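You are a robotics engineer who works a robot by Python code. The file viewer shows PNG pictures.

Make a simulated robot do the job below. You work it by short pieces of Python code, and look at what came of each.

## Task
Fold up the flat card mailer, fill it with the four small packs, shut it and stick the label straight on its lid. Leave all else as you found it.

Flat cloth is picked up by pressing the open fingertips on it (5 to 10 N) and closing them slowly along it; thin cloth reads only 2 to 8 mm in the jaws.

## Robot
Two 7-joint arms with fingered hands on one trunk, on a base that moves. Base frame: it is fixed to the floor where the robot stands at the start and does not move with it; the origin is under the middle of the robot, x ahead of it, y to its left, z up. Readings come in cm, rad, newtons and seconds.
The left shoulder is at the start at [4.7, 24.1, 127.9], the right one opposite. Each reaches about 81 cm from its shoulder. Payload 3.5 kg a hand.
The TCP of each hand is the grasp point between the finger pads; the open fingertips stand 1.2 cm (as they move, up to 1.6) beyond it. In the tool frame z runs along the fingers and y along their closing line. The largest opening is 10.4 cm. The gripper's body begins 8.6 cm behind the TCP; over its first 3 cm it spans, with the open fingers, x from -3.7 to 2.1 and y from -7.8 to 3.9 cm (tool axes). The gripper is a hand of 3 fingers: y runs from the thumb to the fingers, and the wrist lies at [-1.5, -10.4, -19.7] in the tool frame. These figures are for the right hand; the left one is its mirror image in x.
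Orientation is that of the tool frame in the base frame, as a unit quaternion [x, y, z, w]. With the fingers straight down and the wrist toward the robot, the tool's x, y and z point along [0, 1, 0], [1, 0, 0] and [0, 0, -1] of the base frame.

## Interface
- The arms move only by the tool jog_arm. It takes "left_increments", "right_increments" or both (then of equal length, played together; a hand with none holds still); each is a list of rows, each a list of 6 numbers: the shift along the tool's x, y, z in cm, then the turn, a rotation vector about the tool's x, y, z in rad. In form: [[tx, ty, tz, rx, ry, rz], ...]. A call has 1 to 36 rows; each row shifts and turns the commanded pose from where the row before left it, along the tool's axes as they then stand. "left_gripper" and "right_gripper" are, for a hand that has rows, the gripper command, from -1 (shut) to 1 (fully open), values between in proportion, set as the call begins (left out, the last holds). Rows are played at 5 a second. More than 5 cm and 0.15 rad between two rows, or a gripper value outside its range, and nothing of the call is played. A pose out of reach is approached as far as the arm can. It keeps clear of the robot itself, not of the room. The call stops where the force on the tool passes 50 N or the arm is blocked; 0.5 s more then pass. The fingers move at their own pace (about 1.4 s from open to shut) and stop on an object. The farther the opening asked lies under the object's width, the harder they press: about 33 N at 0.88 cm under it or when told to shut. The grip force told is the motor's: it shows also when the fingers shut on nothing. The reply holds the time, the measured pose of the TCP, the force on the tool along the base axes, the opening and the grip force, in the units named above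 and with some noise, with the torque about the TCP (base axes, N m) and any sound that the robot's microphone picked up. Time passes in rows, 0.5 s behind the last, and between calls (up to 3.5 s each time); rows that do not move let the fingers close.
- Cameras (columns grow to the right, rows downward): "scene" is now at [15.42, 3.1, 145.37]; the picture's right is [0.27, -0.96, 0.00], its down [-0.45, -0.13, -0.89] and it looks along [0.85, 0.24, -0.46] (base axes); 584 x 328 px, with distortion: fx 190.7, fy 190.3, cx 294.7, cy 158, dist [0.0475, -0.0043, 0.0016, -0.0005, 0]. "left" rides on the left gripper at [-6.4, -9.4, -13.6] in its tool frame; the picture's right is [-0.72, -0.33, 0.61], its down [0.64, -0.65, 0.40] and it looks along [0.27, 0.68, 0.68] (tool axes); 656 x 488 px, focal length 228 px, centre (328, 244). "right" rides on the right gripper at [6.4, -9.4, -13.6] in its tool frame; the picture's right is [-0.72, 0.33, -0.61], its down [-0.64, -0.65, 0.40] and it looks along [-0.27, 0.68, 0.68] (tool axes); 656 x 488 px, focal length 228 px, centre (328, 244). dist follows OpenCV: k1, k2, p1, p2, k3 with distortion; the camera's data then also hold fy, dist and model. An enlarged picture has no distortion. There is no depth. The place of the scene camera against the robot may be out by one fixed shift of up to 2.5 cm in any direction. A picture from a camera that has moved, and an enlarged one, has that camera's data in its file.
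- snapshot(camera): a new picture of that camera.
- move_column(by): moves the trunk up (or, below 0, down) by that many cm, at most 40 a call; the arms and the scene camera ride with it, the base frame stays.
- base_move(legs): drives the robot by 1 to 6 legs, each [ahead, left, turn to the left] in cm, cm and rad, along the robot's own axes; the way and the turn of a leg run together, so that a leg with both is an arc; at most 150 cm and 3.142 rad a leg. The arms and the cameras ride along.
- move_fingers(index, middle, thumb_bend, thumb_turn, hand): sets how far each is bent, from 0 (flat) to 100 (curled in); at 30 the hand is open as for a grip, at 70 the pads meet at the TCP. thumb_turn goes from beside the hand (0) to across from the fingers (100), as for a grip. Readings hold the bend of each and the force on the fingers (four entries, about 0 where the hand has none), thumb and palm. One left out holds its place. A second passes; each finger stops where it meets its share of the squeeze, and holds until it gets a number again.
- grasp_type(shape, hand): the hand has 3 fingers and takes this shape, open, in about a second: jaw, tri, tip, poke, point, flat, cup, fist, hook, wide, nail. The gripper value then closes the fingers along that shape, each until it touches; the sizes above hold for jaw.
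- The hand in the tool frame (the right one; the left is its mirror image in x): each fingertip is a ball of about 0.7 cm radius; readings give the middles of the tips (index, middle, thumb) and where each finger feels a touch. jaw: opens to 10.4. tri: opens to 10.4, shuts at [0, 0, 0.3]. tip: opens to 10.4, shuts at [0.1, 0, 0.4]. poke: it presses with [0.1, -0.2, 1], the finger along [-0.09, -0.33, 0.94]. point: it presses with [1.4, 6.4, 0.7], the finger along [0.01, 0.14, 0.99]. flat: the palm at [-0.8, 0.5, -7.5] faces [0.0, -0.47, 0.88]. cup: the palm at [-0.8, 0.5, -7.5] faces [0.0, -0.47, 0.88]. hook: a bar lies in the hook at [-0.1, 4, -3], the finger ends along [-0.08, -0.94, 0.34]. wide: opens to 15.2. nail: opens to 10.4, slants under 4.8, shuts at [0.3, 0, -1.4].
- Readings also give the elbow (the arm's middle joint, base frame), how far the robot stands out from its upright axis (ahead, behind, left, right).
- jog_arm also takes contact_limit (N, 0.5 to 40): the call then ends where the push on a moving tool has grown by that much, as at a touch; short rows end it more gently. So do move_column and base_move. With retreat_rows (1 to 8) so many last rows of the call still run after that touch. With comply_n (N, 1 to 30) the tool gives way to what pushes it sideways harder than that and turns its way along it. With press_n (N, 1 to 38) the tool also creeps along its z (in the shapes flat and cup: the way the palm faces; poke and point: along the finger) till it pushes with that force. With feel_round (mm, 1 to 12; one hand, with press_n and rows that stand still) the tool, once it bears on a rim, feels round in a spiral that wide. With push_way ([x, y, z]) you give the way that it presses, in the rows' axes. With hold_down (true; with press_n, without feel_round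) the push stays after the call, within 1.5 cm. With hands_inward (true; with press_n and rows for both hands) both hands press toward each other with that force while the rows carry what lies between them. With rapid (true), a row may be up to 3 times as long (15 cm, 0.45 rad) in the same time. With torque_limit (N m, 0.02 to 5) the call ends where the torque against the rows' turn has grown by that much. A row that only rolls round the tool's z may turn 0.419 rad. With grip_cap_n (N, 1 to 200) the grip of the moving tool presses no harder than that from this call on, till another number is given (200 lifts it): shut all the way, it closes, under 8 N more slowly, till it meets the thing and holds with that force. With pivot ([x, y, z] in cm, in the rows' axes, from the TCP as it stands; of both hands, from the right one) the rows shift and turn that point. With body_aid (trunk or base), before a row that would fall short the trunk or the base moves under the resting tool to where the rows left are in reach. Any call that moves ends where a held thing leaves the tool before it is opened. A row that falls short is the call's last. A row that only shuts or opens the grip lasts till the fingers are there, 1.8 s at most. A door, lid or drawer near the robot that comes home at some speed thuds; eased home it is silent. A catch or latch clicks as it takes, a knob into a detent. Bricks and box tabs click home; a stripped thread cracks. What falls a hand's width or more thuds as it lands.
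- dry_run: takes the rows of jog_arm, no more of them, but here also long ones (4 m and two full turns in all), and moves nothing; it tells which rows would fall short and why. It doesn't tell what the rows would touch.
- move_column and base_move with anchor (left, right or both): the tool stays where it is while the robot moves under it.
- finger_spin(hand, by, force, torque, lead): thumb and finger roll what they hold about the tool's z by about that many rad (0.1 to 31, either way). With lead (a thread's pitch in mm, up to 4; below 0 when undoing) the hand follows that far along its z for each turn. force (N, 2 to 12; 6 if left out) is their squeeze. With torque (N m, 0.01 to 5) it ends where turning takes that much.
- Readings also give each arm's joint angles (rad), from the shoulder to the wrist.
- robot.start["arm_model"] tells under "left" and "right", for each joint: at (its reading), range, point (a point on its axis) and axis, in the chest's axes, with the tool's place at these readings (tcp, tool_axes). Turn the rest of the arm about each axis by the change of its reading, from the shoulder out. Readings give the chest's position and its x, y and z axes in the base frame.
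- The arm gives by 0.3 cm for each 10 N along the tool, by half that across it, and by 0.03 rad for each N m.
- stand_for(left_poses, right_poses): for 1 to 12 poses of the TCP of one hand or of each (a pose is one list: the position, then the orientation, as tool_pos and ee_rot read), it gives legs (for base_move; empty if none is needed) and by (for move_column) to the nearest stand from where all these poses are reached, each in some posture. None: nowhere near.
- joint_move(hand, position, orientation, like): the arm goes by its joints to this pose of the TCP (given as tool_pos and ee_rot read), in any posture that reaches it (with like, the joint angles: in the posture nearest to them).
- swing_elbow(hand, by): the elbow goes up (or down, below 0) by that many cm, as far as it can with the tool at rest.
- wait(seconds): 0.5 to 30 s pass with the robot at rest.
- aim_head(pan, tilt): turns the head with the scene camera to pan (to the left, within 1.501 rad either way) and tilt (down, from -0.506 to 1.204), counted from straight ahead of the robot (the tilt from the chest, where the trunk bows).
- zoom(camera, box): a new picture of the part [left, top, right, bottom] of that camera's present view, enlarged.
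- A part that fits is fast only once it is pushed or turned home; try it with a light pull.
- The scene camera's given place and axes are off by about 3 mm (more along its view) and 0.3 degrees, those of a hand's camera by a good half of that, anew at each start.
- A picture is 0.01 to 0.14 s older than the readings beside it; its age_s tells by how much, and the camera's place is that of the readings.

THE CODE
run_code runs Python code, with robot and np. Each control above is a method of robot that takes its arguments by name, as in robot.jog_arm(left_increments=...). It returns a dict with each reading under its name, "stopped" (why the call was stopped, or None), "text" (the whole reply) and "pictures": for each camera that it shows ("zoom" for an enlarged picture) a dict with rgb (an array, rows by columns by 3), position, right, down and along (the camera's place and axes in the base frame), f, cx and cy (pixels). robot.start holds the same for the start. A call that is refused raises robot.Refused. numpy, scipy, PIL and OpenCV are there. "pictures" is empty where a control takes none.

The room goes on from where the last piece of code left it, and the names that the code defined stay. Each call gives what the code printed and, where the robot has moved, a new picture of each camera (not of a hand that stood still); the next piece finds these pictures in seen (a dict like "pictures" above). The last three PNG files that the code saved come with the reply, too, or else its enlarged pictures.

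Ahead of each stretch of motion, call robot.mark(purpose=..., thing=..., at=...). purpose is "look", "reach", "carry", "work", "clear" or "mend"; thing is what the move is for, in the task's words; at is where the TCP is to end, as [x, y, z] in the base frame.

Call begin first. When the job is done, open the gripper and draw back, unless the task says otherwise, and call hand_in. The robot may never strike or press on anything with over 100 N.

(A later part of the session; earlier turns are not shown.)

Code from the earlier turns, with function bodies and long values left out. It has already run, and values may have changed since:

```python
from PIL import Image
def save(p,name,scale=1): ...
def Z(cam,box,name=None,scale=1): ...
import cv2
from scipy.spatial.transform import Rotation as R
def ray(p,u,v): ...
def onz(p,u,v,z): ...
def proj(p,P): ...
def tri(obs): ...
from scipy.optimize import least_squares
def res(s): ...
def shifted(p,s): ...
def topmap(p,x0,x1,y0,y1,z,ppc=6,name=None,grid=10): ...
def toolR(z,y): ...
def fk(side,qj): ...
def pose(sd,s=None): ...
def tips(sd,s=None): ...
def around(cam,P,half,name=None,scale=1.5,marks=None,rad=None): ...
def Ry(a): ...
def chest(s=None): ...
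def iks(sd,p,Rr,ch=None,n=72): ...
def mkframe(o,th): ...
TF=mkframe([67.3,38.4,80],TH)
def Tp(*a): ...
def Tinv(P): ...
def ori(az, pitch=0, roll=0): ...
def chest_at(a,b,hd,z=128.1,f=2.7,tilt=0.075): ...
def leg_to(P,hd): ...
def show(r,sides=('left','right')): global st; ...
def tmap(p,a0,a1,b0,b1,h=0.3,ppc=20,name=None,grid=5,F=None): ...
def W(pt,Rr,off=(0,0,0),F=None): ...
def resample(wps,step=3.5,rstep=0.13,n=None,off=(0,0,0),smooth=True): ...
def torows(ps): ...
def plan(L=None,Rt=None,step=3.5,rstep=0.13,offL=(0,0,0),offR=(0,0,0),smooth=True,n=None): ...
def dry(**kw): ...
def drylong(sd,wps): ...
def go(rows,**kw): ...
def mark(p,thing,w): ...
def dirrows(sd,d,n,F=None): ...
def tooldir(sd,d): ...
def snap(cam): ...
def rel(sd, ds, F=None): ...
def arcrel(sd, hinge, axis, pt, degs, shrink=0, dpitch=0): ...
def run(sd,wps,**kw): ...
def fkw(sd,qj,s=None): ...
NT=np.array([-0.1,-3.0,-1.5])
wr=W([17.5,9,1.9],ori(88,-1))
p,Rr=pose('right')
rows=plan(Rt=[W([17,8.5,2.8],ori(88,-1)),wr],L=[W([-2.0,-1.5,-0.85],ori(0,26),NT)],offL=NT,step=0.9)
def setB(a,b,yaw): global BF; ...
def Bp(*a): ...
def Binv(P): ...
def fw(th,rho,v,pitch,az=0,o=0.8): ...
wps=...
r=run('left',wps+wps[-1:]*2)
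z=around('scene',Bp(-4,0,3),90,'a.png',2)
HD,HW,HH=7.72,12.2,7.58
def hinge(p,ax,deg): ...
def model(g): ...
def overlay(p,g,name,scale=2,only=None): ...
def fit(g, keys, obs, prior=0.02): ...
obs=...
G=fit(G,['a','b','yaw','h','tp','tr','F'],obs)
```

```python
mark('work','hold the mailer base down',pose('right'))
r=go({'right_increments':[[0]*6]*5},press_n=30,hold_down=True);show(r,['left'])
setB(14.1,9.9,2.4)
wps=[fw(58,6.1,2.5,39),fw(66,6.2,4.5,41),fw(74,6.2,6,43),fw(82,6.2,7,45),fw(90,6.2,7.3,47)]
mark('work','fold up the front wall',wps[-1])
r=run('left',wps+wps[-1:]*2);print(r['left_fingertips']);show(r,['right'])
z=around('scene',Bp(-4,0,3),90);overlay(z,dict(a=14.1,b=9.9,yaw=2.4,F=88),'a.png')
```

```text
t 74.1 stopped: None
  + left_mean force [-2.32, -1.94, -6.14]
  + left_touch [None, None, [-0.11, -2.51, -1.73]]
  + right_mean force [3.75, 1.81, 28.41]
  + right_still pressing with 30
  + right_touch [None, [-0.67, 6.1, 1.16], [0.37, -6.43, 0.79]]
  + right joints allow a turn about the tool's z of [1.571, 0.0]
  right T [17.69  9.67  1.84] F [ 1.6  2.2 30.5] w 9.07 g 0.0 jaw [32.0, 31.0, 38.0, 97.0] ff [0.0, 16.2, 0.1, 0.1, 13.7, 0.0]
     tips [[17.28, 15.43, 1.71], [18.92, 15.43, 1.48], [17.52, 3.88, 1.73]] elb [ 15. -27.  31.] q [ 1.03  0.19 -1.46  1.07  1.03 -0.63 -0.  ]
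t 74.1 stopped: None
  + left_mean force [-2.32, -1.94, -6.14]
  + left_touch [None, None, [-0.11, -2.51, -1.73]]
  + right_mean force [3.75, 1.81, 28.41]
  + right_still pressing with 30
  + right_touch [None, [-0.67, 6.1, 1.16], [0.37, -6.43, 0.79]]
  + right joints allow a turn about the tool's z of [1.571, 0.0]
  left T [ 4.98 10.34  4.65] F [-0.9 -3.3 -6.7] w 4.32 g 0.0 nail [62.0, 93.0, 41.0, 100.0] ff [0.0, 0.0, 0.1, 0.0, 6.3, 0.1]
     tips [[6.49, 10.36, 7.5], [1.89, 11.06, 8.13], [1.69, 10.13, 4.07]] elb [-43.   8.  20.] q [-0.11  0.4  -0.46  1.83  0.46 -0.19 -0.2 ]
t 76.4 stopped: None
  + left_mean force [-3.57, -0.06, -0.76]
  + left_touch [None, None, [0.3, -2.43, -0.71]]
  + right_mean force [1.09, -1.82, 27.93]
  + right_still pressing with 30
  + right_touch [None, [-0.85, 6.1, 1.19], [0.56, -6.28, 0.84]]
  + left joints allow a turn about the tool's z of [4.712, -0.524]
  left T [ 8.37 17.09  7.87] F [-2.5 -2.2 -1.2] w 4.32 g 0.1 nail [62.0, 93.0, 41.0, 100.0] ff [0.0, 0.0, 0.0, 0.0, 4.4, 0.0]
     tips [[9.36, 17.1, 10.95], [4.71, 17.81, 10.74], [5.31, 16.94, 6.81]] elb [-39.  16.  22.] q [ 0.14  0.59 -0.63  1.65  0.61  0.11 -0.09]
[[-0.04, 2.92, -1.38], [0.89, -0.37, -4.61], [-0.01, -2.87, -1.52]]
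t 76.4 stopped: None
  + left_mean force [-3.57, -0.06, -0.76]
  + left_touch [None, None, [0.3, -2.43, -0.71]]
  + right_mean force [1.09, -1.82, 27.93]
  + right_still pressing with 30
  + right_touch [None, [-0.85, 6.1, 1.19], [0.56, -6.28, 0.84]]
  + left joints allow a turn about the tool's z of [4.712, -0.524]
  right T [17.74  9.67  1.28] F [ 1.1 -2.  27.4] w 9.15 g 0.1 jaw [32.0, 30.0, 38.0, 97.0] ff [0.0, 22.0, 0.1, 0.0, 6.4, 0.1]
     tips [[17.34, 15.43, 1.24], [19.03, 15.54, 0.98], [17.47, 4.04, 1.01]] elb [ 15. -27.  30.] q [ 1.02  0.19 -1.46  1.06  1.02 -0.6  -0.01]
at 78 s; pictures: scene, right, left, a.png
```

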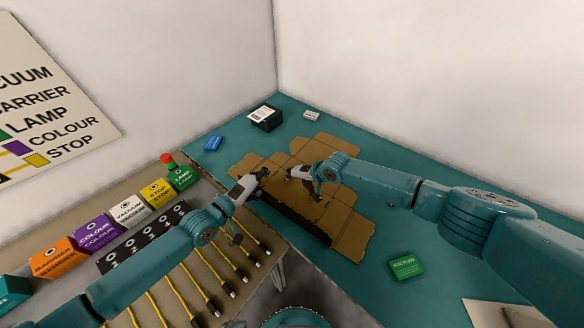

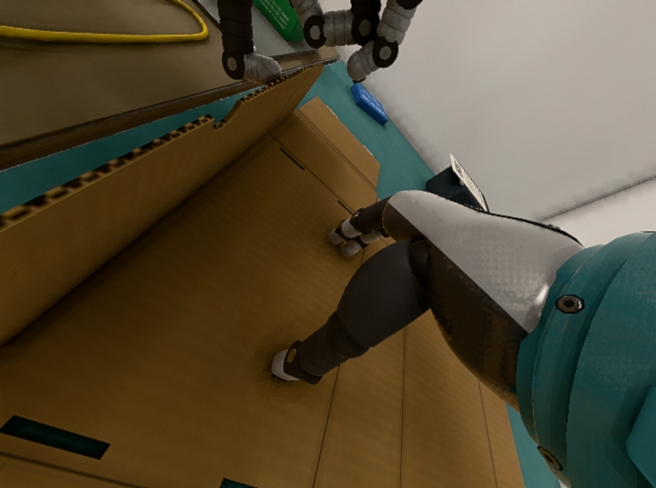

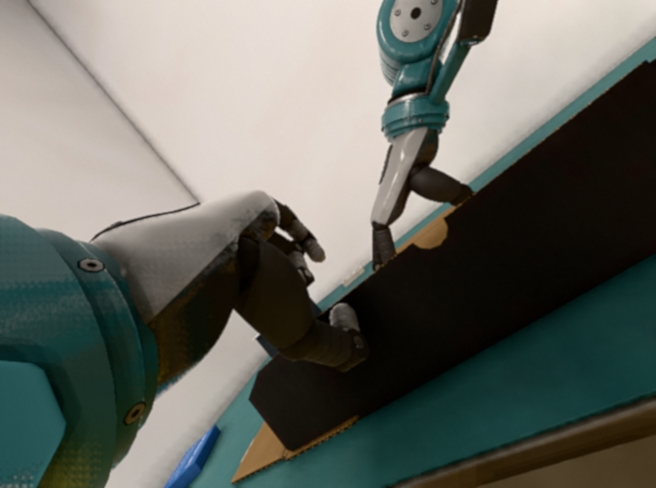

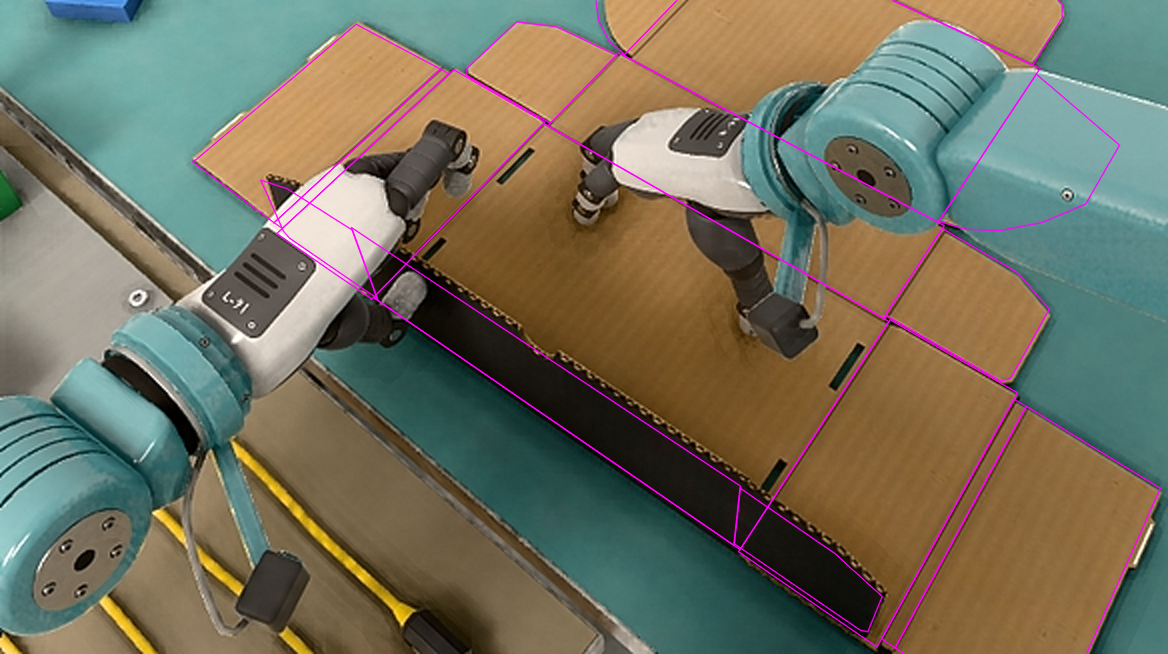

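```python
wps=[fw(98,6.4,7.2,49,o=0.95),fw(107,6.3,7.2,52,o=0.95),fw(116,6.2,7.2,55,o=0.95),fw(124,6.1,7.2,57,o=0.95)]
mark('work','over-fold the front wall',wps[-1])
r=run('left',wps+wps[-1:]*2)
z=around('scene',Bp(-4,0,3),90);overlay(z,dict(a=14.1,b=9.9,yaw=2.4,F=124),'a.png')
wps=[fw(112,6.2,7.2,54,o=0.95),fw(98,6.3,7.2,50,o=0.95),fw(84,6.3,7.2,46,o=0.95),fw(70,6.3,7.2,42,o=0.95)]
mark('clear','front wall',wps[-1])
r=run('left',wps+wps[-1:]*2)
z=around('scene',Bp(-4,0,3),90);overlay(z,dict(a=14.1,b=9.9,yaw=2.4,F=90),'b.png')
```

```text
t 80.2 stopped: None
  + left_mean force [-3.84, 0.82, -0.2]
  + left_touch [None, None, [0.19, -2.63, -0.59]]
  + right_mean force [-1.5, -3.15, 30.73]
  + right_still pressing with 30
  + right_touch [None, [-0.84, 6.27, 1.21], [0.47, -6.28, 0.76]]
  + left joints allow a turn about the tool's z of [2.618, -0.698]
  left T [11.52 17.2   7.48] F [-3.  -0.6 -1.9] w 4.44 g 0.0 nail [62.0, 93.0, 40.0, 100.0] ff [0.0, 0.0, 0.1, 0.0, 5.6, 0.0]
     tips [[11.96, 17.17, 10.68], [7.43, 17.95, 9.69], [8.61, 16.97, 5.7]] elb [-36.  16.  22.] q [ 0.28  0.52 -0.79  1.38  0.56  0.43 -0.02]
t 83.9 stopped: None
  + left_mean force [-0.82, 0.09, -0.1]
  + left_touch [None, None, [0.31, -2.45, -0.74]]
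  + right_mean force [-1.31, -4.0, 30.88]
  + right_still pressing with 30
  + right_touch [None, [-0.75, 6.2, 1.05], [0.45, -6.31, 0.85]]
  + left joints allow a turn about the tool's z of [4.712, -0.524]
  left T [ 6.58 16.93  6.22] F [-0.2 -0.5  1.1] w 4.36 g 0.1 nail [62.0, 93.0, 41.0, 100.0] ff [0.1, 0.0, 0.0, 0.1, 0.9, 0.0]
     tips [[7.81, 16.95, 9.21], [3.16, 17.65, 9.37], [3.37, 16.58, 5.27]] elb [-41.  15.  22.] q [ 0.09  0.6  -0.59  1.68  0.62  0.03 -0.11]
at 85 s; pictures: scene, left, a.png, b.png
```

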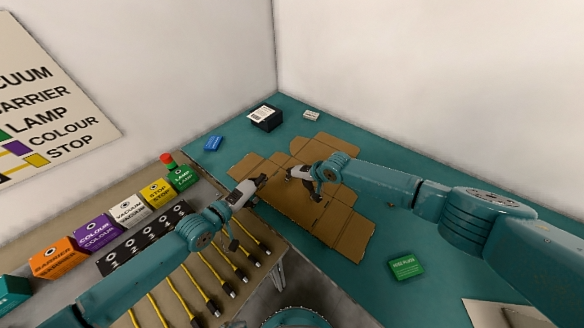

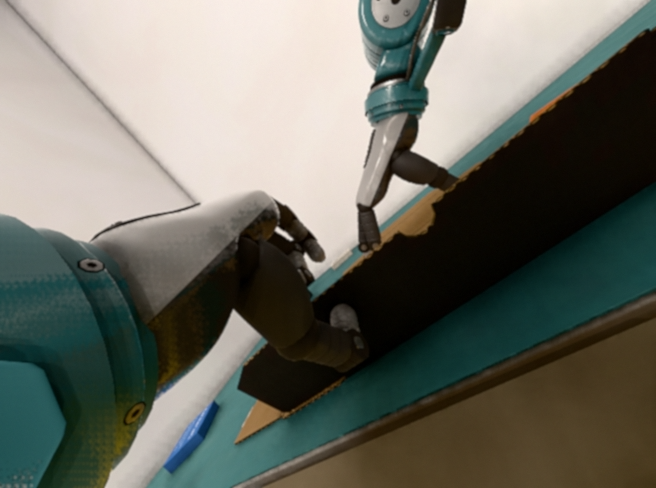

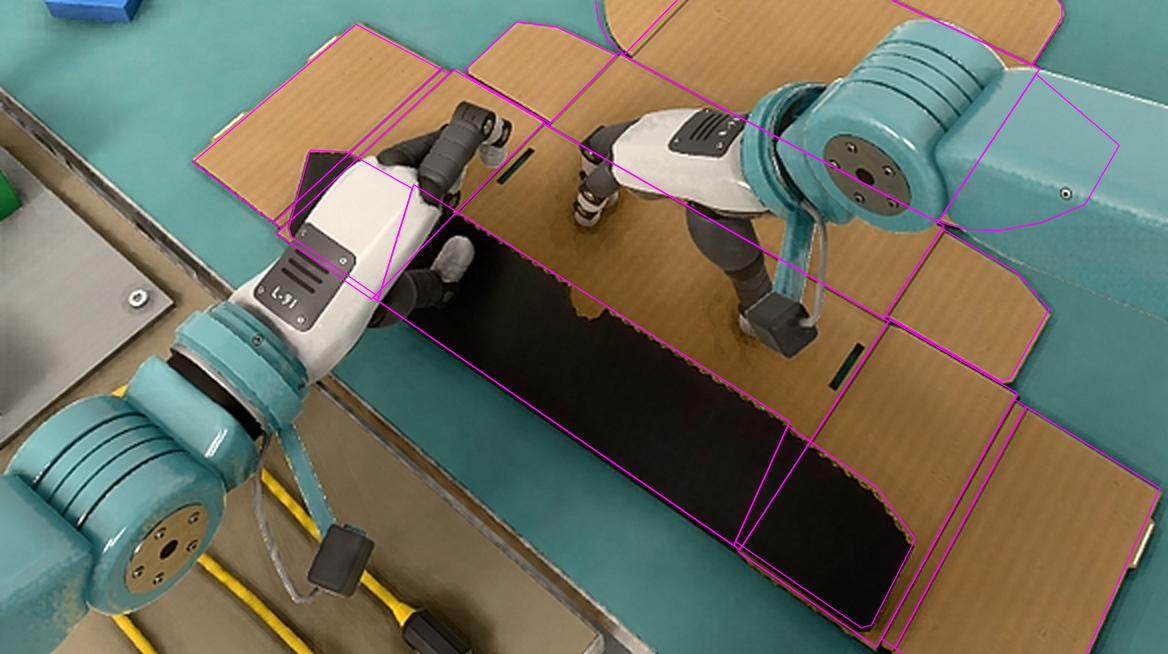

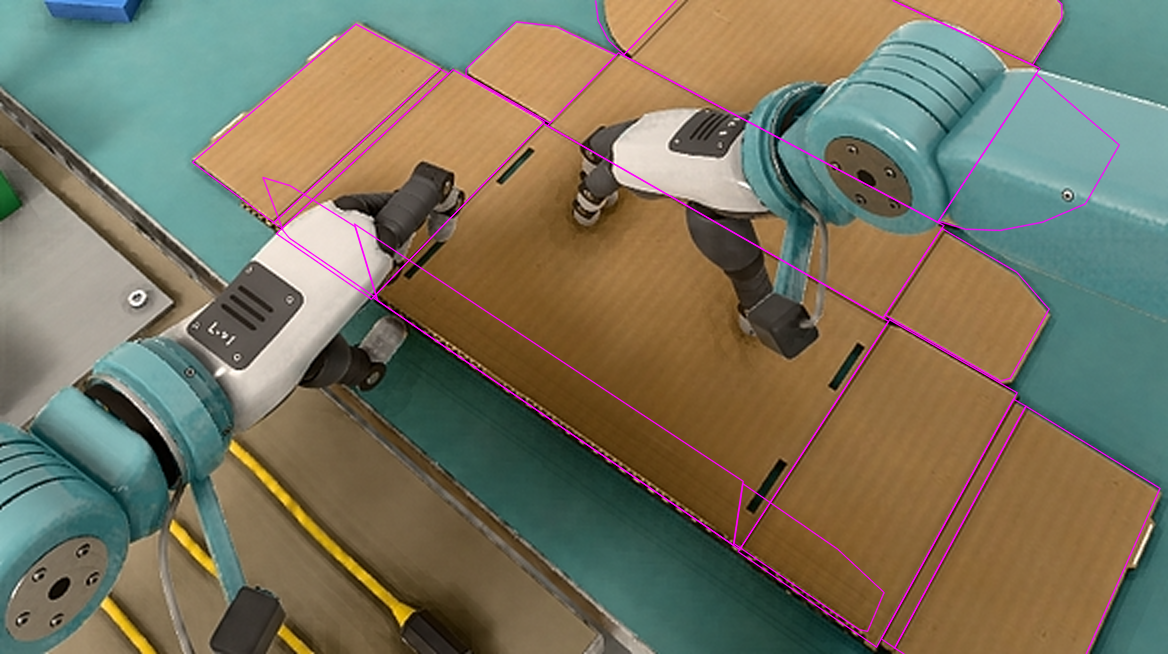

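```python
wps=[fw(84,6.3,7.6,45,o=0.95),fw(100,6.3,8.4,47,o=0.95),fw(116,6.2,9.2,47,o=0.95),fw(131,6.1,9.5,45,o=0.9),fw(144,6.1,9.5,42,o=0.85),fw(155,6.1,9.5,39,o=0.8)]
mark('work','over-fold the front wall',wps[-1])
r=run('left',wps+wps[-1:]*4,contact_limit=None) if False else run('left',wps+wps[-1:]*4)
z=around('scene',Bp(-4,0,3),90);overlay(z,dict(a=14.1,b=9.9,yaw=2.4,F=155),'a.png')
wps=[fw(140,6.1,9.5,42,o=0.9),fw(122,6.2,9.5,44,o=0.95),fw(104,6.3,9.3,44,o=0.95),fw(88,6.3,9,43,o=0.95),fw(74,6.3,8.5,42,o=0.95)]
mark('clear','front wall',wps[-1])
r=run('left',wps+wps[-1:]*2)
z=around('scene',Bp(-4,0,3),90);overlay(z,dict(a=14.1,b=9.9,yaw=2.4,F=90),'b.png')
```

```text
t 88.6 stopped: None
  + left_mean force [-15.31, 1.58, 18.27]
  + left_touch [None, None, [0.36, -3.03, -0.75]]
  + right_mean force [3.81, -1.22, 28.91]
  + right_still pressing with 30
  + right_touch [None, [-0.84, 6.3, 1.09], [0.51, -6.21, 0.78]]
  + left joints allow a turn about the tool's z of [4.887, -0.524]
  left T [14.3  19.57  5.26] F [-13.   -3.5  19.4] w 4.36 g 0.1 nail [62.0, 93.0, 40.0, 100.0] ff [0.1, 0.1, 0.0, 0.1, 24.5, 0.1]
     tips [[15.74, 19.59, 8.16], [11.12, 20.33, 8.64], [11.03, 19.25, 4.54]] elb [-32.  18.  23.] q [ 0.42  0.51 -0.8   1.38  0.64 -0.01 -0.01]
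t 92.3 stopped: None
  + left_mean force [-0.57, 0.53, 1.25]
  + left_touch [None, [1.02, -0.08, -2.45], None]
  + right_mean force [3.2, -2.02, 30.98]
  + right_still pressing with 30
  + right_touch [None, [-0.76, 6.19, 1.09], [0.51, -6.32, 0.82]]
  + left joints allow a turn about the tool's z of [4.712, -0.524]
  left T [ 6.84 18.22  5.73] F [-1.1 -0.3  1.9] w 4.3 g 0.0 nail [62.0, 93.0, 40.0, 100.0] ff [0.1, 1.6, 0.0, 0.0, 0.1, 0.0]
     tips [[8.07, 18.21, 8.72], [3.4, 18.94, 9.05], [3.62, 17.91, 4.79]] elb [-40.  16.  23.] q [ 0.15  0.64 -0.66  1.63  0.62  0.08 -0.06]
at 94 s; pictures: scene, left, a.png, b.png
```

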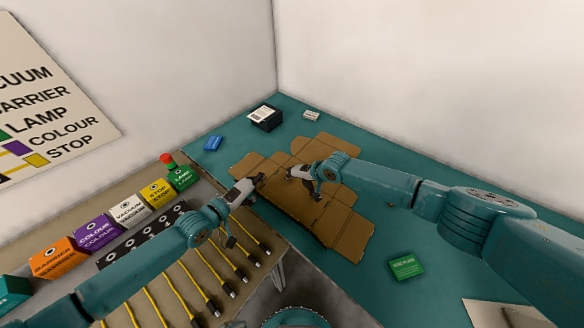

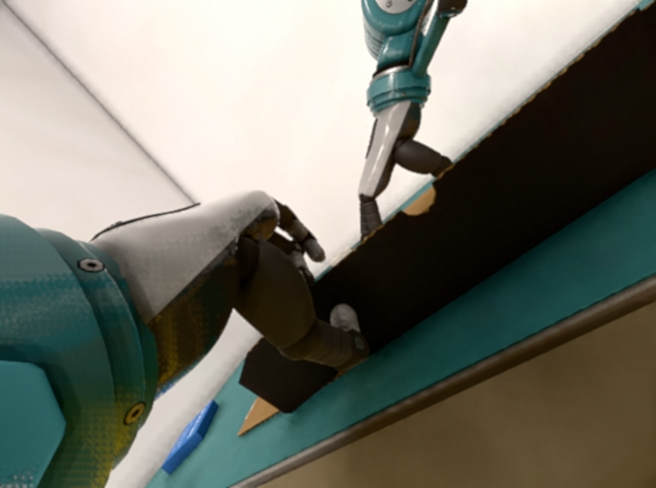

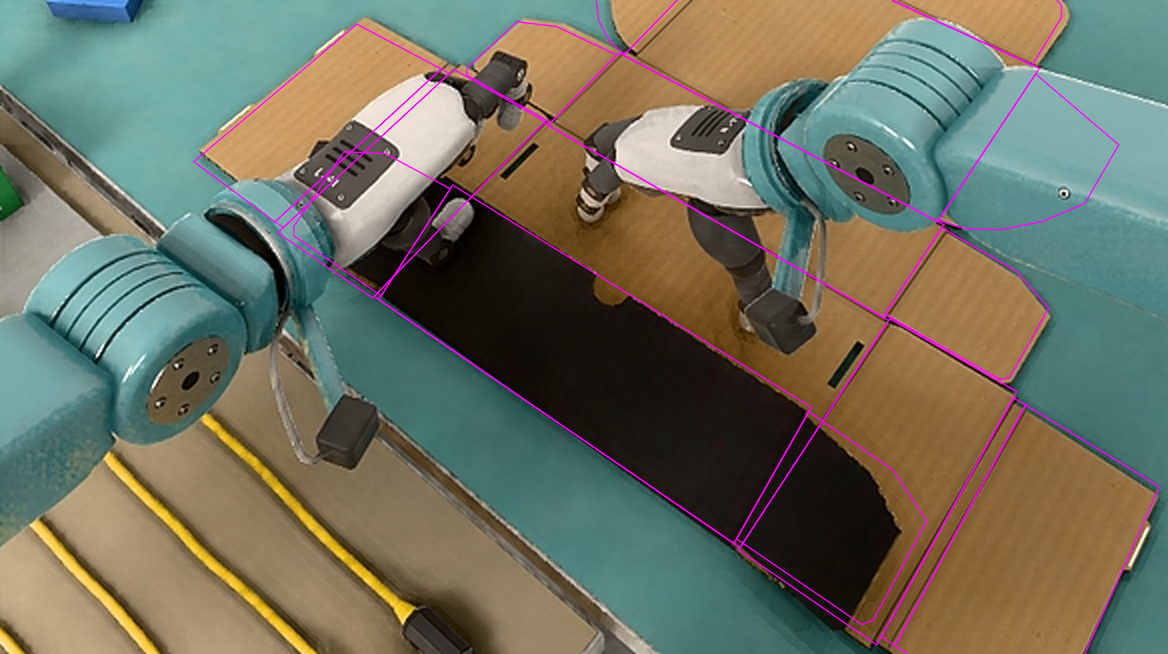

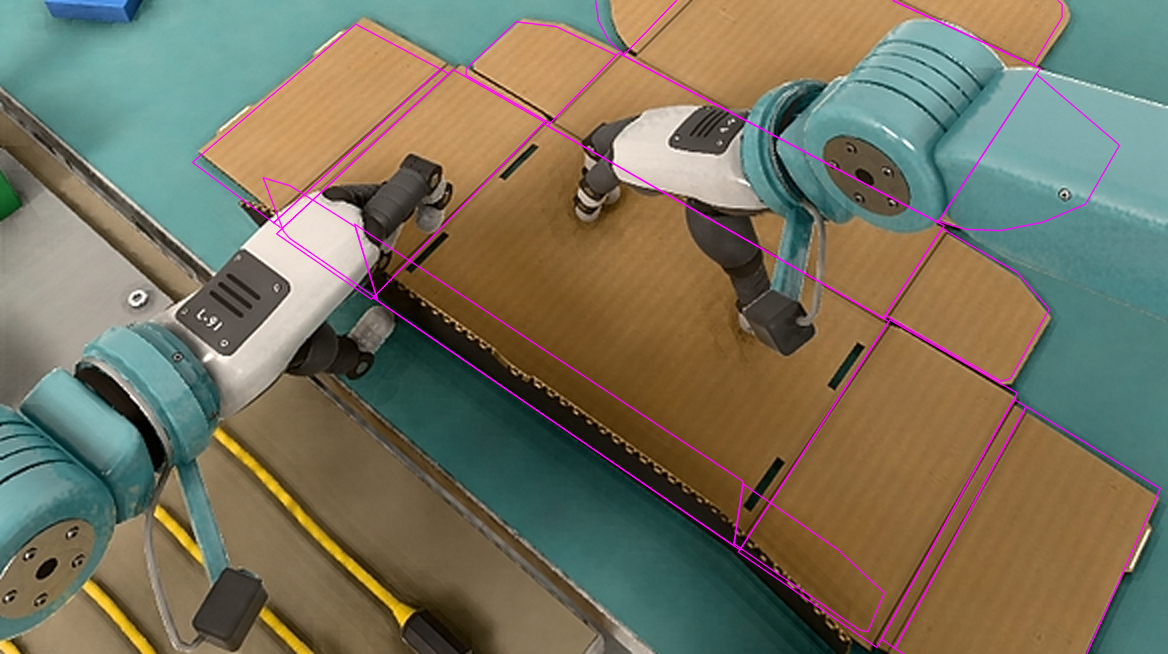

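```python
wl=W([-8.5,5,12.5],ori(0,12),(0,0,0),BF)
mark('clear','front wall',wl)
r=go(plan(L=[W([-11.6,7.8,8.0],ori(0,36),NT,BF),wl],step=2.0))
z=around('scene',Bp(-4,0,3),90,'a.png',2)
z2=around('scene',Bp(-8,-14,3),30,'b.png',2)
```

```text
t 96.2 stopped: None
  + right_still pressing with 30
  + right_touch [None, [-0.77, 6.26, 1.15], [0.49, -6.3, 0.86]]
  + left joints allow a turn about the tool's z of [3.665, -0.873]
  left T [ 5.43 14.27 12.47] F [-0.2  0.7 -0.2] w 4.3 g 0.0 nail [62.0, 93.0, 40.0, 100.0] ff [0.0, 0.0, 0.0, 0.0, 0.1, 0.0]
     tips [[8.0, 14.35, 14.42], [4.01, 15.16, 17.0], [2.18, 13.94, 13.3]] elb [-35.  15.  21.] q [ 0.23  0.46 -0.44  2.07  0.47 -1.11  0.07]
at 99 s; pictures: scene, left, a.png, b.png
```

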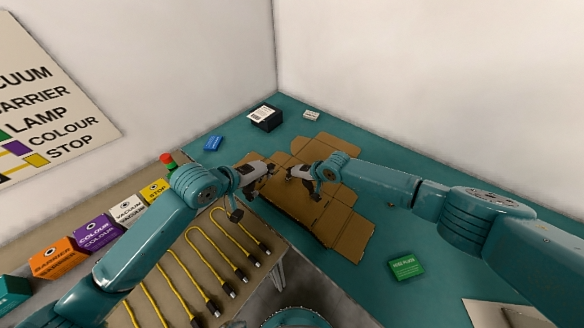

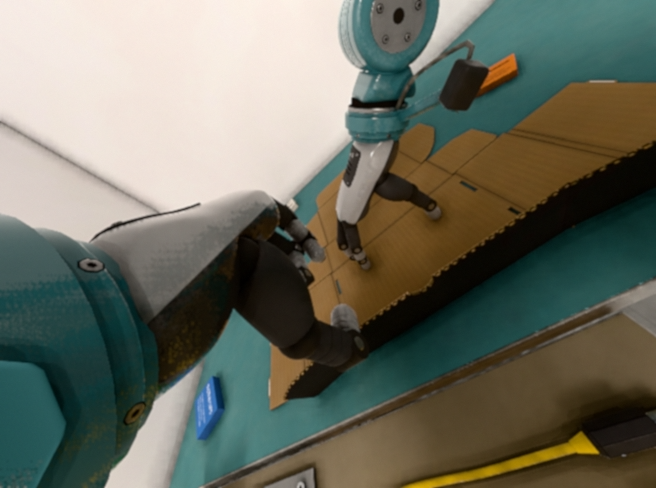

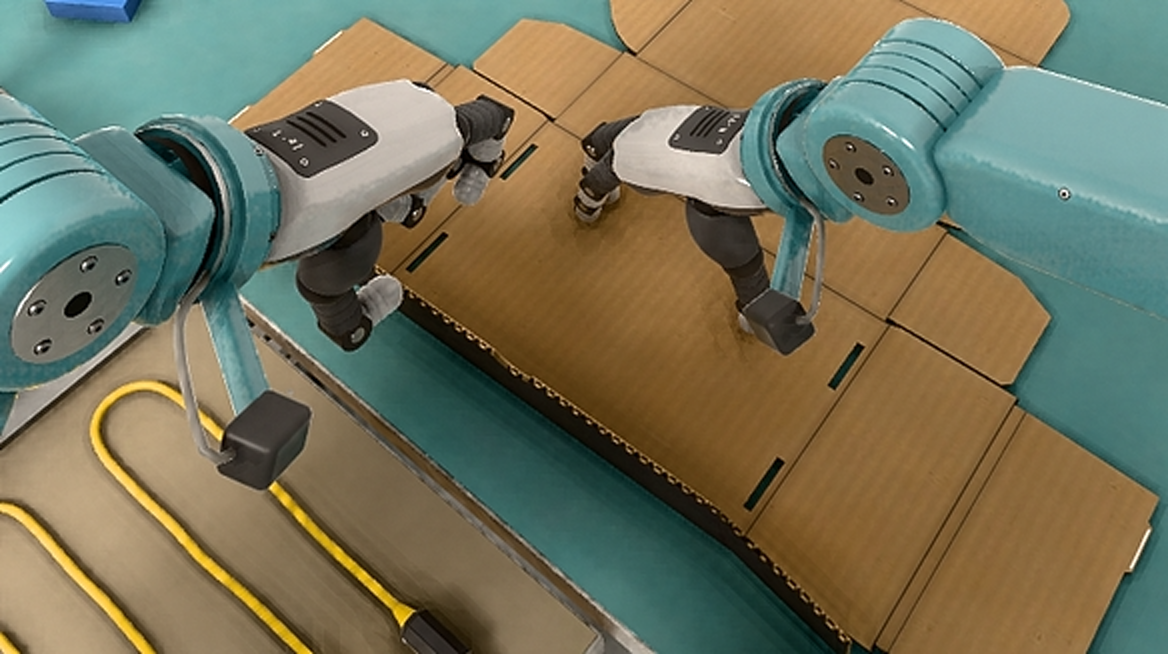

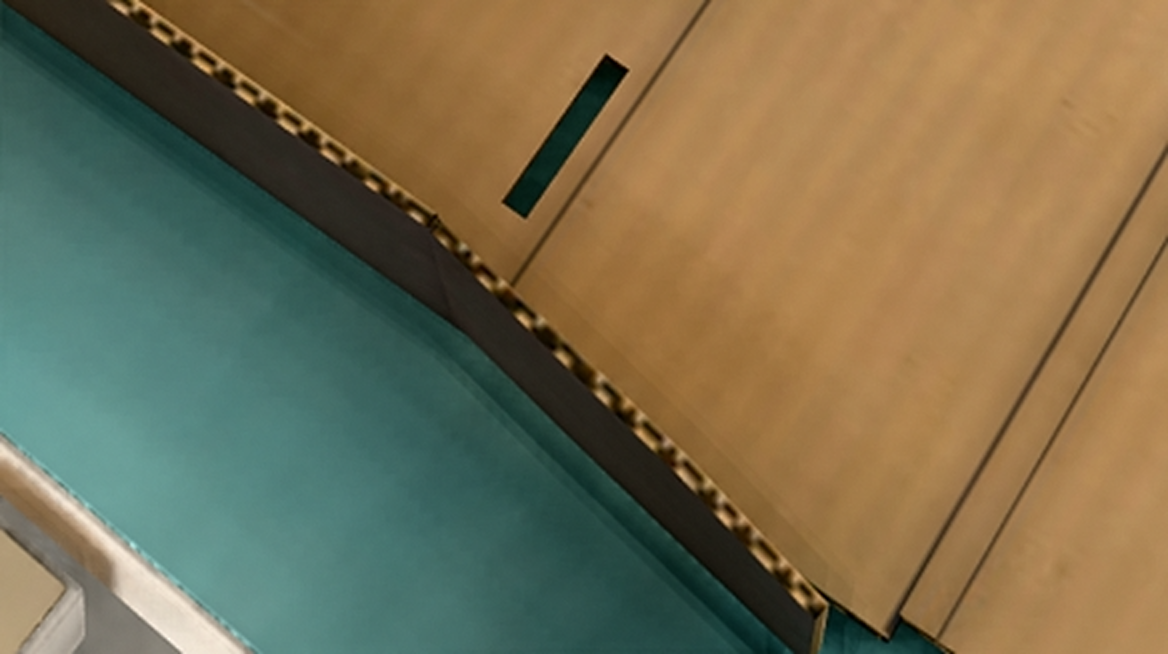

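```python
def sideview(p,sd,x,name,ppc=30,y0=-18,y1=12,z0=-26,z1=3):
    pp,Rr=pose(sd)
    ys=y0+np.arange(int((y1-y0)*ppc))/ppc;zs=z0+np.arange(int((z1-z0)*ppc))/ppc
    Zz,Y=np.meshgrid(zs,ys,indexing='ij')
    P=pp+Rr.apply(np.stack([np.full(Y.size,x),Y.ravel(),Zz.ravel()],1))
    uv=proj(p,P).reshape(Y.shape+(2,)).astype('float32')
    im=cv2.remap(np.asarray(p['rgb']).astype('uint8'),uv[...,0],uv[...,1],cv2.INTER_CUBIC)
    for zq in range(z0,z1,2):
        for y in range(y0,y1,2): cv2.drawMarker(im,(int((y-y0)*ppc),int((zq-z0)*ppc)),(255,0,0),cv2.MARKER_CROSS,5,1)
        cv2.putText(im,str(zq),(2,int((zq-z0)*ppc)+4),0,0.45,(255,0,0),1)
    for y in range(y0,y1,2): cv2.putText(im,str(y),(int((y-y0)*ppc)-8,12),0,0.45,(255,0,0),1)
    Image.fromarray(im).save(name)
p,Rr=pose('right');zl=around('left',p+Rr.apply([0,-3,-11]),170);sideview(zl,'right',1.0,'a.png')
p,Rr=pose('left');zr=around('scene',p+Rr.apply([0,-3,-10]),70);sideview(zr,'left',-0.8,'b.png')
G=dict(a=14.1,b=9.9,yaw=2.4,F=77,FR=-12,FL=-12)
obs=[(z,2,'base',1,888,321),(z,2,'base',2,552,121),(z,2,'OL',2,460,65),(z,2,'OR',2,1016,396),(z,2,'IR',2,1160,490),(z,2,'IL',2,364,17),(z2,2,'F',1,433,222),(z2,2,'F',0,462,330),(z2,2,'FR',3,823,607)]
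G=fit(G,['a','b','yaw','F','FR'],obs);overlay(z,G,'c.png')
```

```text
{'a': 14.31, 'b': 9.9, 'yaw': 1.41, 'F': 76.79, 'FR': -8.2} err [0.16 0.23 0.02 0.13 0.2  0.11 0.09 0.27 0.03]
at 104 s; pictures: a.png, b.png, c.png
```

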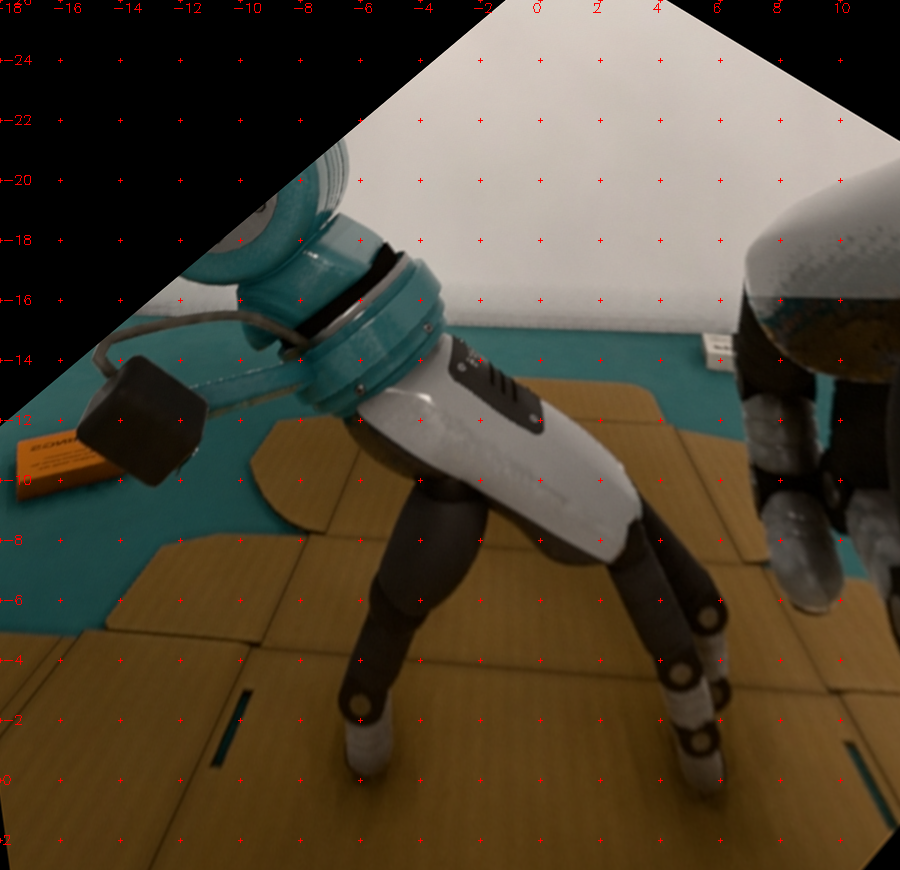

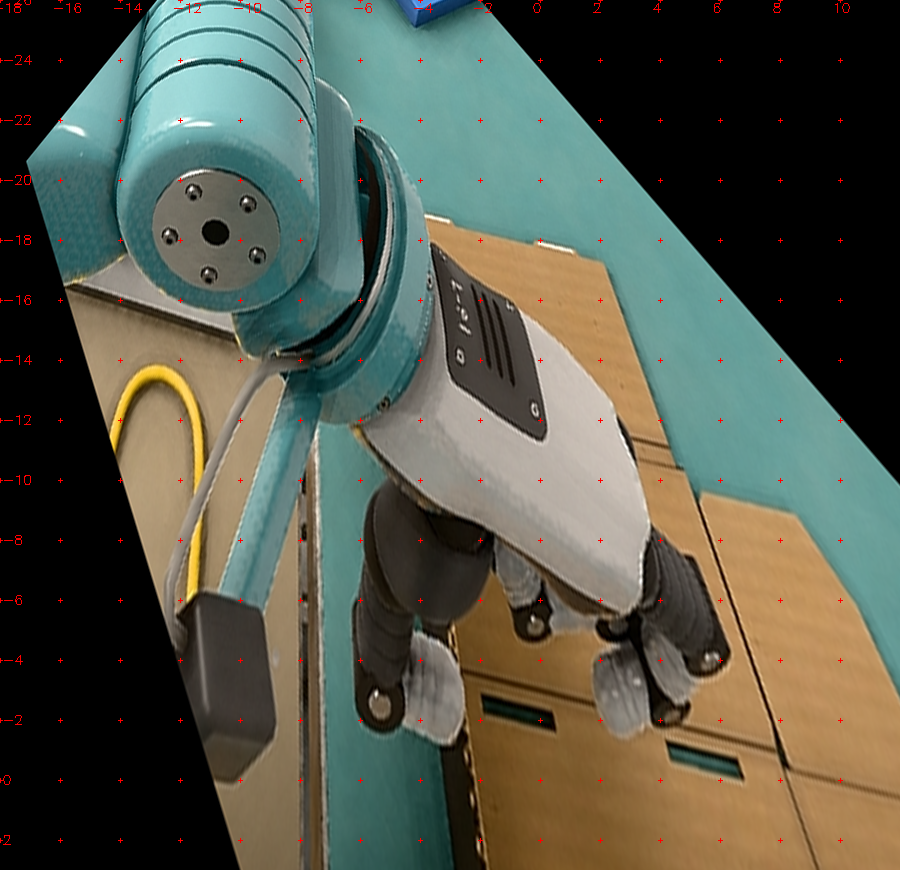

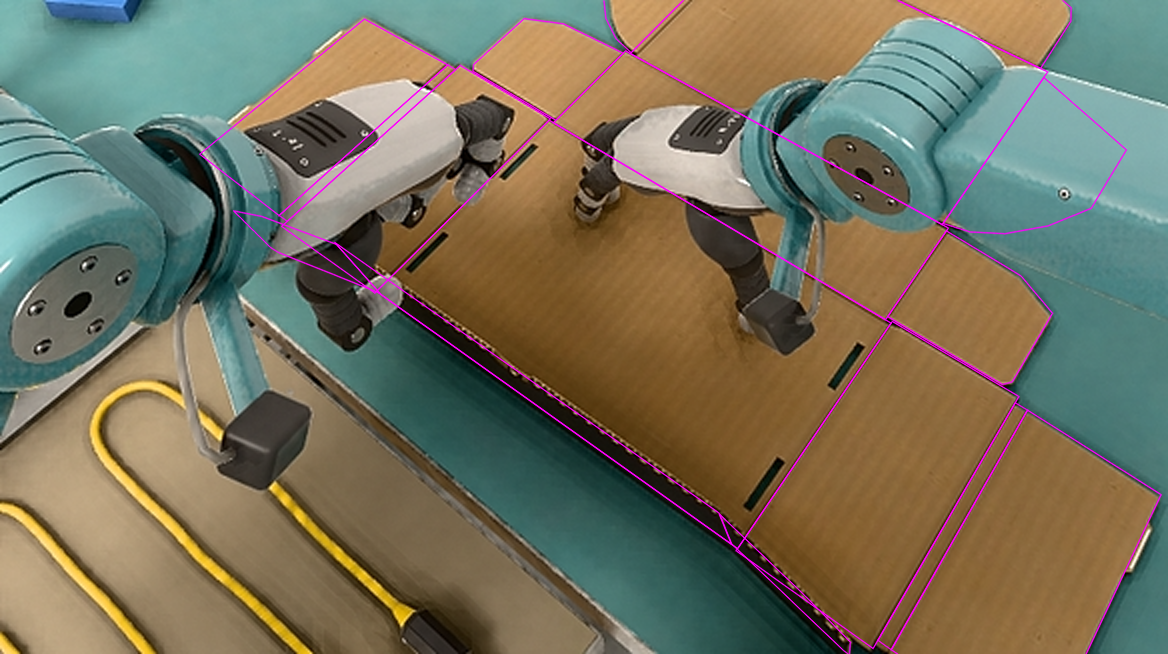

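```python
setB(14.4,10.05,1.4)
gv=lambda w: float(-1+2*w/10.4)
wl=W([-8.75,-2,4.4],ori(0,11),(0,0,0),BF)
mark('reach','front wall of the mailer',wl)
r=robot.grasp_type(shape='jaw',hand='left');st=r
rows=plan(L=[W([-10,0.5,11.5],ori(0,12),(0,0,0),BF),W([-9.6,-2,8.5],ori(0,11),(0,0,0),BF),wl],step=2.0);dry(**rows)
r=go(rows,left_gripper=gv(4.0))
r=go({'left_increments':[[0]*6]},left_gripper=-1,grip_cap_n=14);print(r['left_fingertips'])
```

```text
DRY: every row is in reach
left fingertips at the last pose, as now bent (base frame): [[80.7, 41.7, 85.2], [81.3, 43.3, 85.1], [69.9, 45.8, 83.1]]
t 108.2 stopped: None
  + right_still pressing with 30
  + right_touch [None, [-0.87, 6.24, 1.05], [0.45, -6.38, 0.78]]
  + left joints allow a turn about the tool's z of [4.014, -0.524]
  left T [5.68 8.08 4.38] F [ 0.8 -0.1  0.9] w 4.03 g 0.1 jaw [55.0, 55.0, 55.0, 100.0] ff [0.0, 0.0, 0.1, 0.1, 0.1, 0.1]
     tips [[8.44, 7.61, 4.56], [8.37, 9.25, 4.53], [2.87, 8.01, 3.52]] elb [-36.  10.  19.] q [ 0.11  0.34 -0.57  1.93  0.24 -0.92  0.09]
t 110.7 stopped: None
  + left_mean force [-0.05, -0.16, 0.29]
  + left_touch [[-0.64, -0.08, 0.32], [1.14, -0.07, 0.46], [0.0, -0.32, 0.33]]
  + right_mean force [0.15, -3.05, 31.17]
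  + right_still pressing with 30
  + right_touch [None, [-0.81, 6.2, 1.24], [0.38, -6.32, 0.73]]
  + left joints allow a turn about the tool's z of [4.014, -0.524]
  left T [5.67 8.06 4.34] F [-0.6 -0.5  0.7] w 0.02 g 14.0 jaw [71.0, 70.0, 69.0, 100.0] ff [4.1, 5.3, 0.0, 0.0, 9.7, 0.0]
     tips [[6.14, 7.5, 4.17], [6.23, 9.27, 4.12], [4.88, 8.03, 3.93]] elb [-36.  10.  19.] q [ 0.11  0.34 -0.58  1.93  0.24 -0.92  0.09]
[[-0.57, 0.41, 0.26], [1.2, 0.54, 0.34], [-0.01, -0.85, 0.25]]
at 111 s; pictures: scene, left
```

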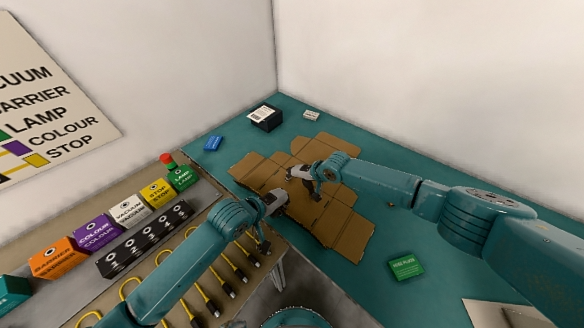

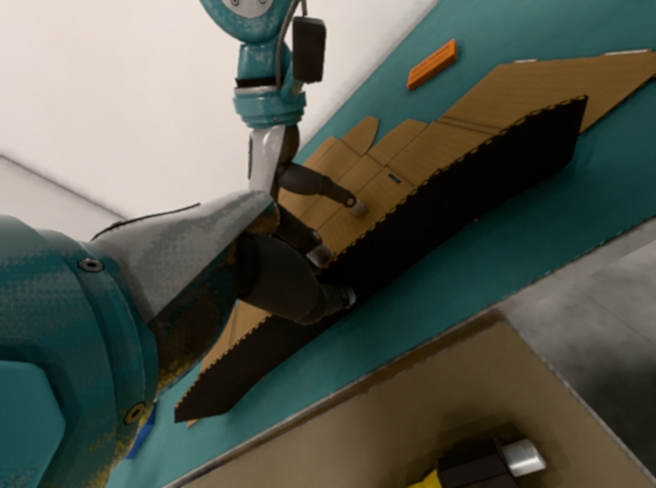

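```python
C_TL=Tinv([66.54,-7.26,106.49]);C_BL=Tinv([51.75,-11.07,80]);C_BR=Tinv([62.19,-50.6,80]);C_D=(C_BR-C_BL)
CARD=np.array([C_BL+(C_TL-C_BL)*s+C_D*t for s in np.linspace(0,1,16) for t in np.linspace(0,1,22)])
def armclear(sd,qj,s=None):
    p,Rr,P=fkw(sd,qj,s);P=Tinv(P);S,E,Wr=P[1],P[3],P[5]
    seg=np.vstack([np.linspace(S,E,12),np.linspace(E,Wr,12)])
    d=np.linalg.norm(seg[:,None]-CARD[None],axis=2).min(1)
    return round(float(d.min()),1),seg[d.argmin()].round(0)
print(C_TL,C_BL)
NTR=np.array([0.1,-3.0,-1.5])
wr=W([30.5,-7.5,8.0],ori(76,22),NTR)
mark('reach','right flap of the lid, from below',W([32.5,-4.5,1.1],ori(76,30),NTR))
p,Rr=pose('right')
rows=plan(Rt=[(p+[0,0,3.5],Rr),W([22,4,8],ori(84,6)),wr],step=3.0);dry(**rows)
r=go(rows);print(armclear('right',r['right_joint angles']))
r=robot.grasp_type(shape='nail',hand='right');show(r,['right'])
```

```text
[ 14.6  -43.27  26.49] [  1.94 -51.82   0.  ]
DRY: every row is in reach
right fingertips at the last pose, as now bent (base frame): [[98.0, 28.6, 88.2], [99.5, 27.8, 88.0], [92.5, 19.2, 84.4]]
t 114.3 stopped: None
  + left_touch [[-0.71, 0.01, 0.33], [1.07, -0.02, 0.46], [0.02, -0.24, 0.33]]
  + right joints allow a turn about the tool's z of [0.0, 0.0]
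  right T [31.48 -4.66  6.48] F [ 0.7  0.4 -0.7] w 10.13 g 0.0 jaw [32.0, 30.0, 30.0, 97.0] ff [0.0, 0.0, 0.0, 0.0, 0.0, 0.1]
     tips [[32.12, 0.82, 8.17], [33.84, 0.64, 8.02], [30.26, -10.06, 4.44]] elb [ 20. -44.  34.] q [ 0.99  0.79 -1.44  1.41  1.44 -0.2  -0.31]
(8.2, array([ 20., -44.,  34.]))
t 115.2 stopped: None
  + left_touch [[-0.78, 0.02, 0.3], [1.27, -0.06, 0.39], [-0.04, -0.29, 0.28]]
  right T [31.47 -4.64  6.46] F [-0.1 -0.5  0.3] w 10.42 g 0.0 nail [30.0, 90.0, 30.0, 97.0] ff [0.0, 0.1, 0.1, 0.1, 0.0, 0.0]
     tips [[32.69, 0.81, 8.11], [31.98, -6.5, 10.31], [30.25, -10.04, 4.42]] elb [ 20. -44.  34.] q [ 0.99  0.79 -1.44  1.41  1.43 -0.2  -0.3 ]
at 115 s; pictures: scene, right
```

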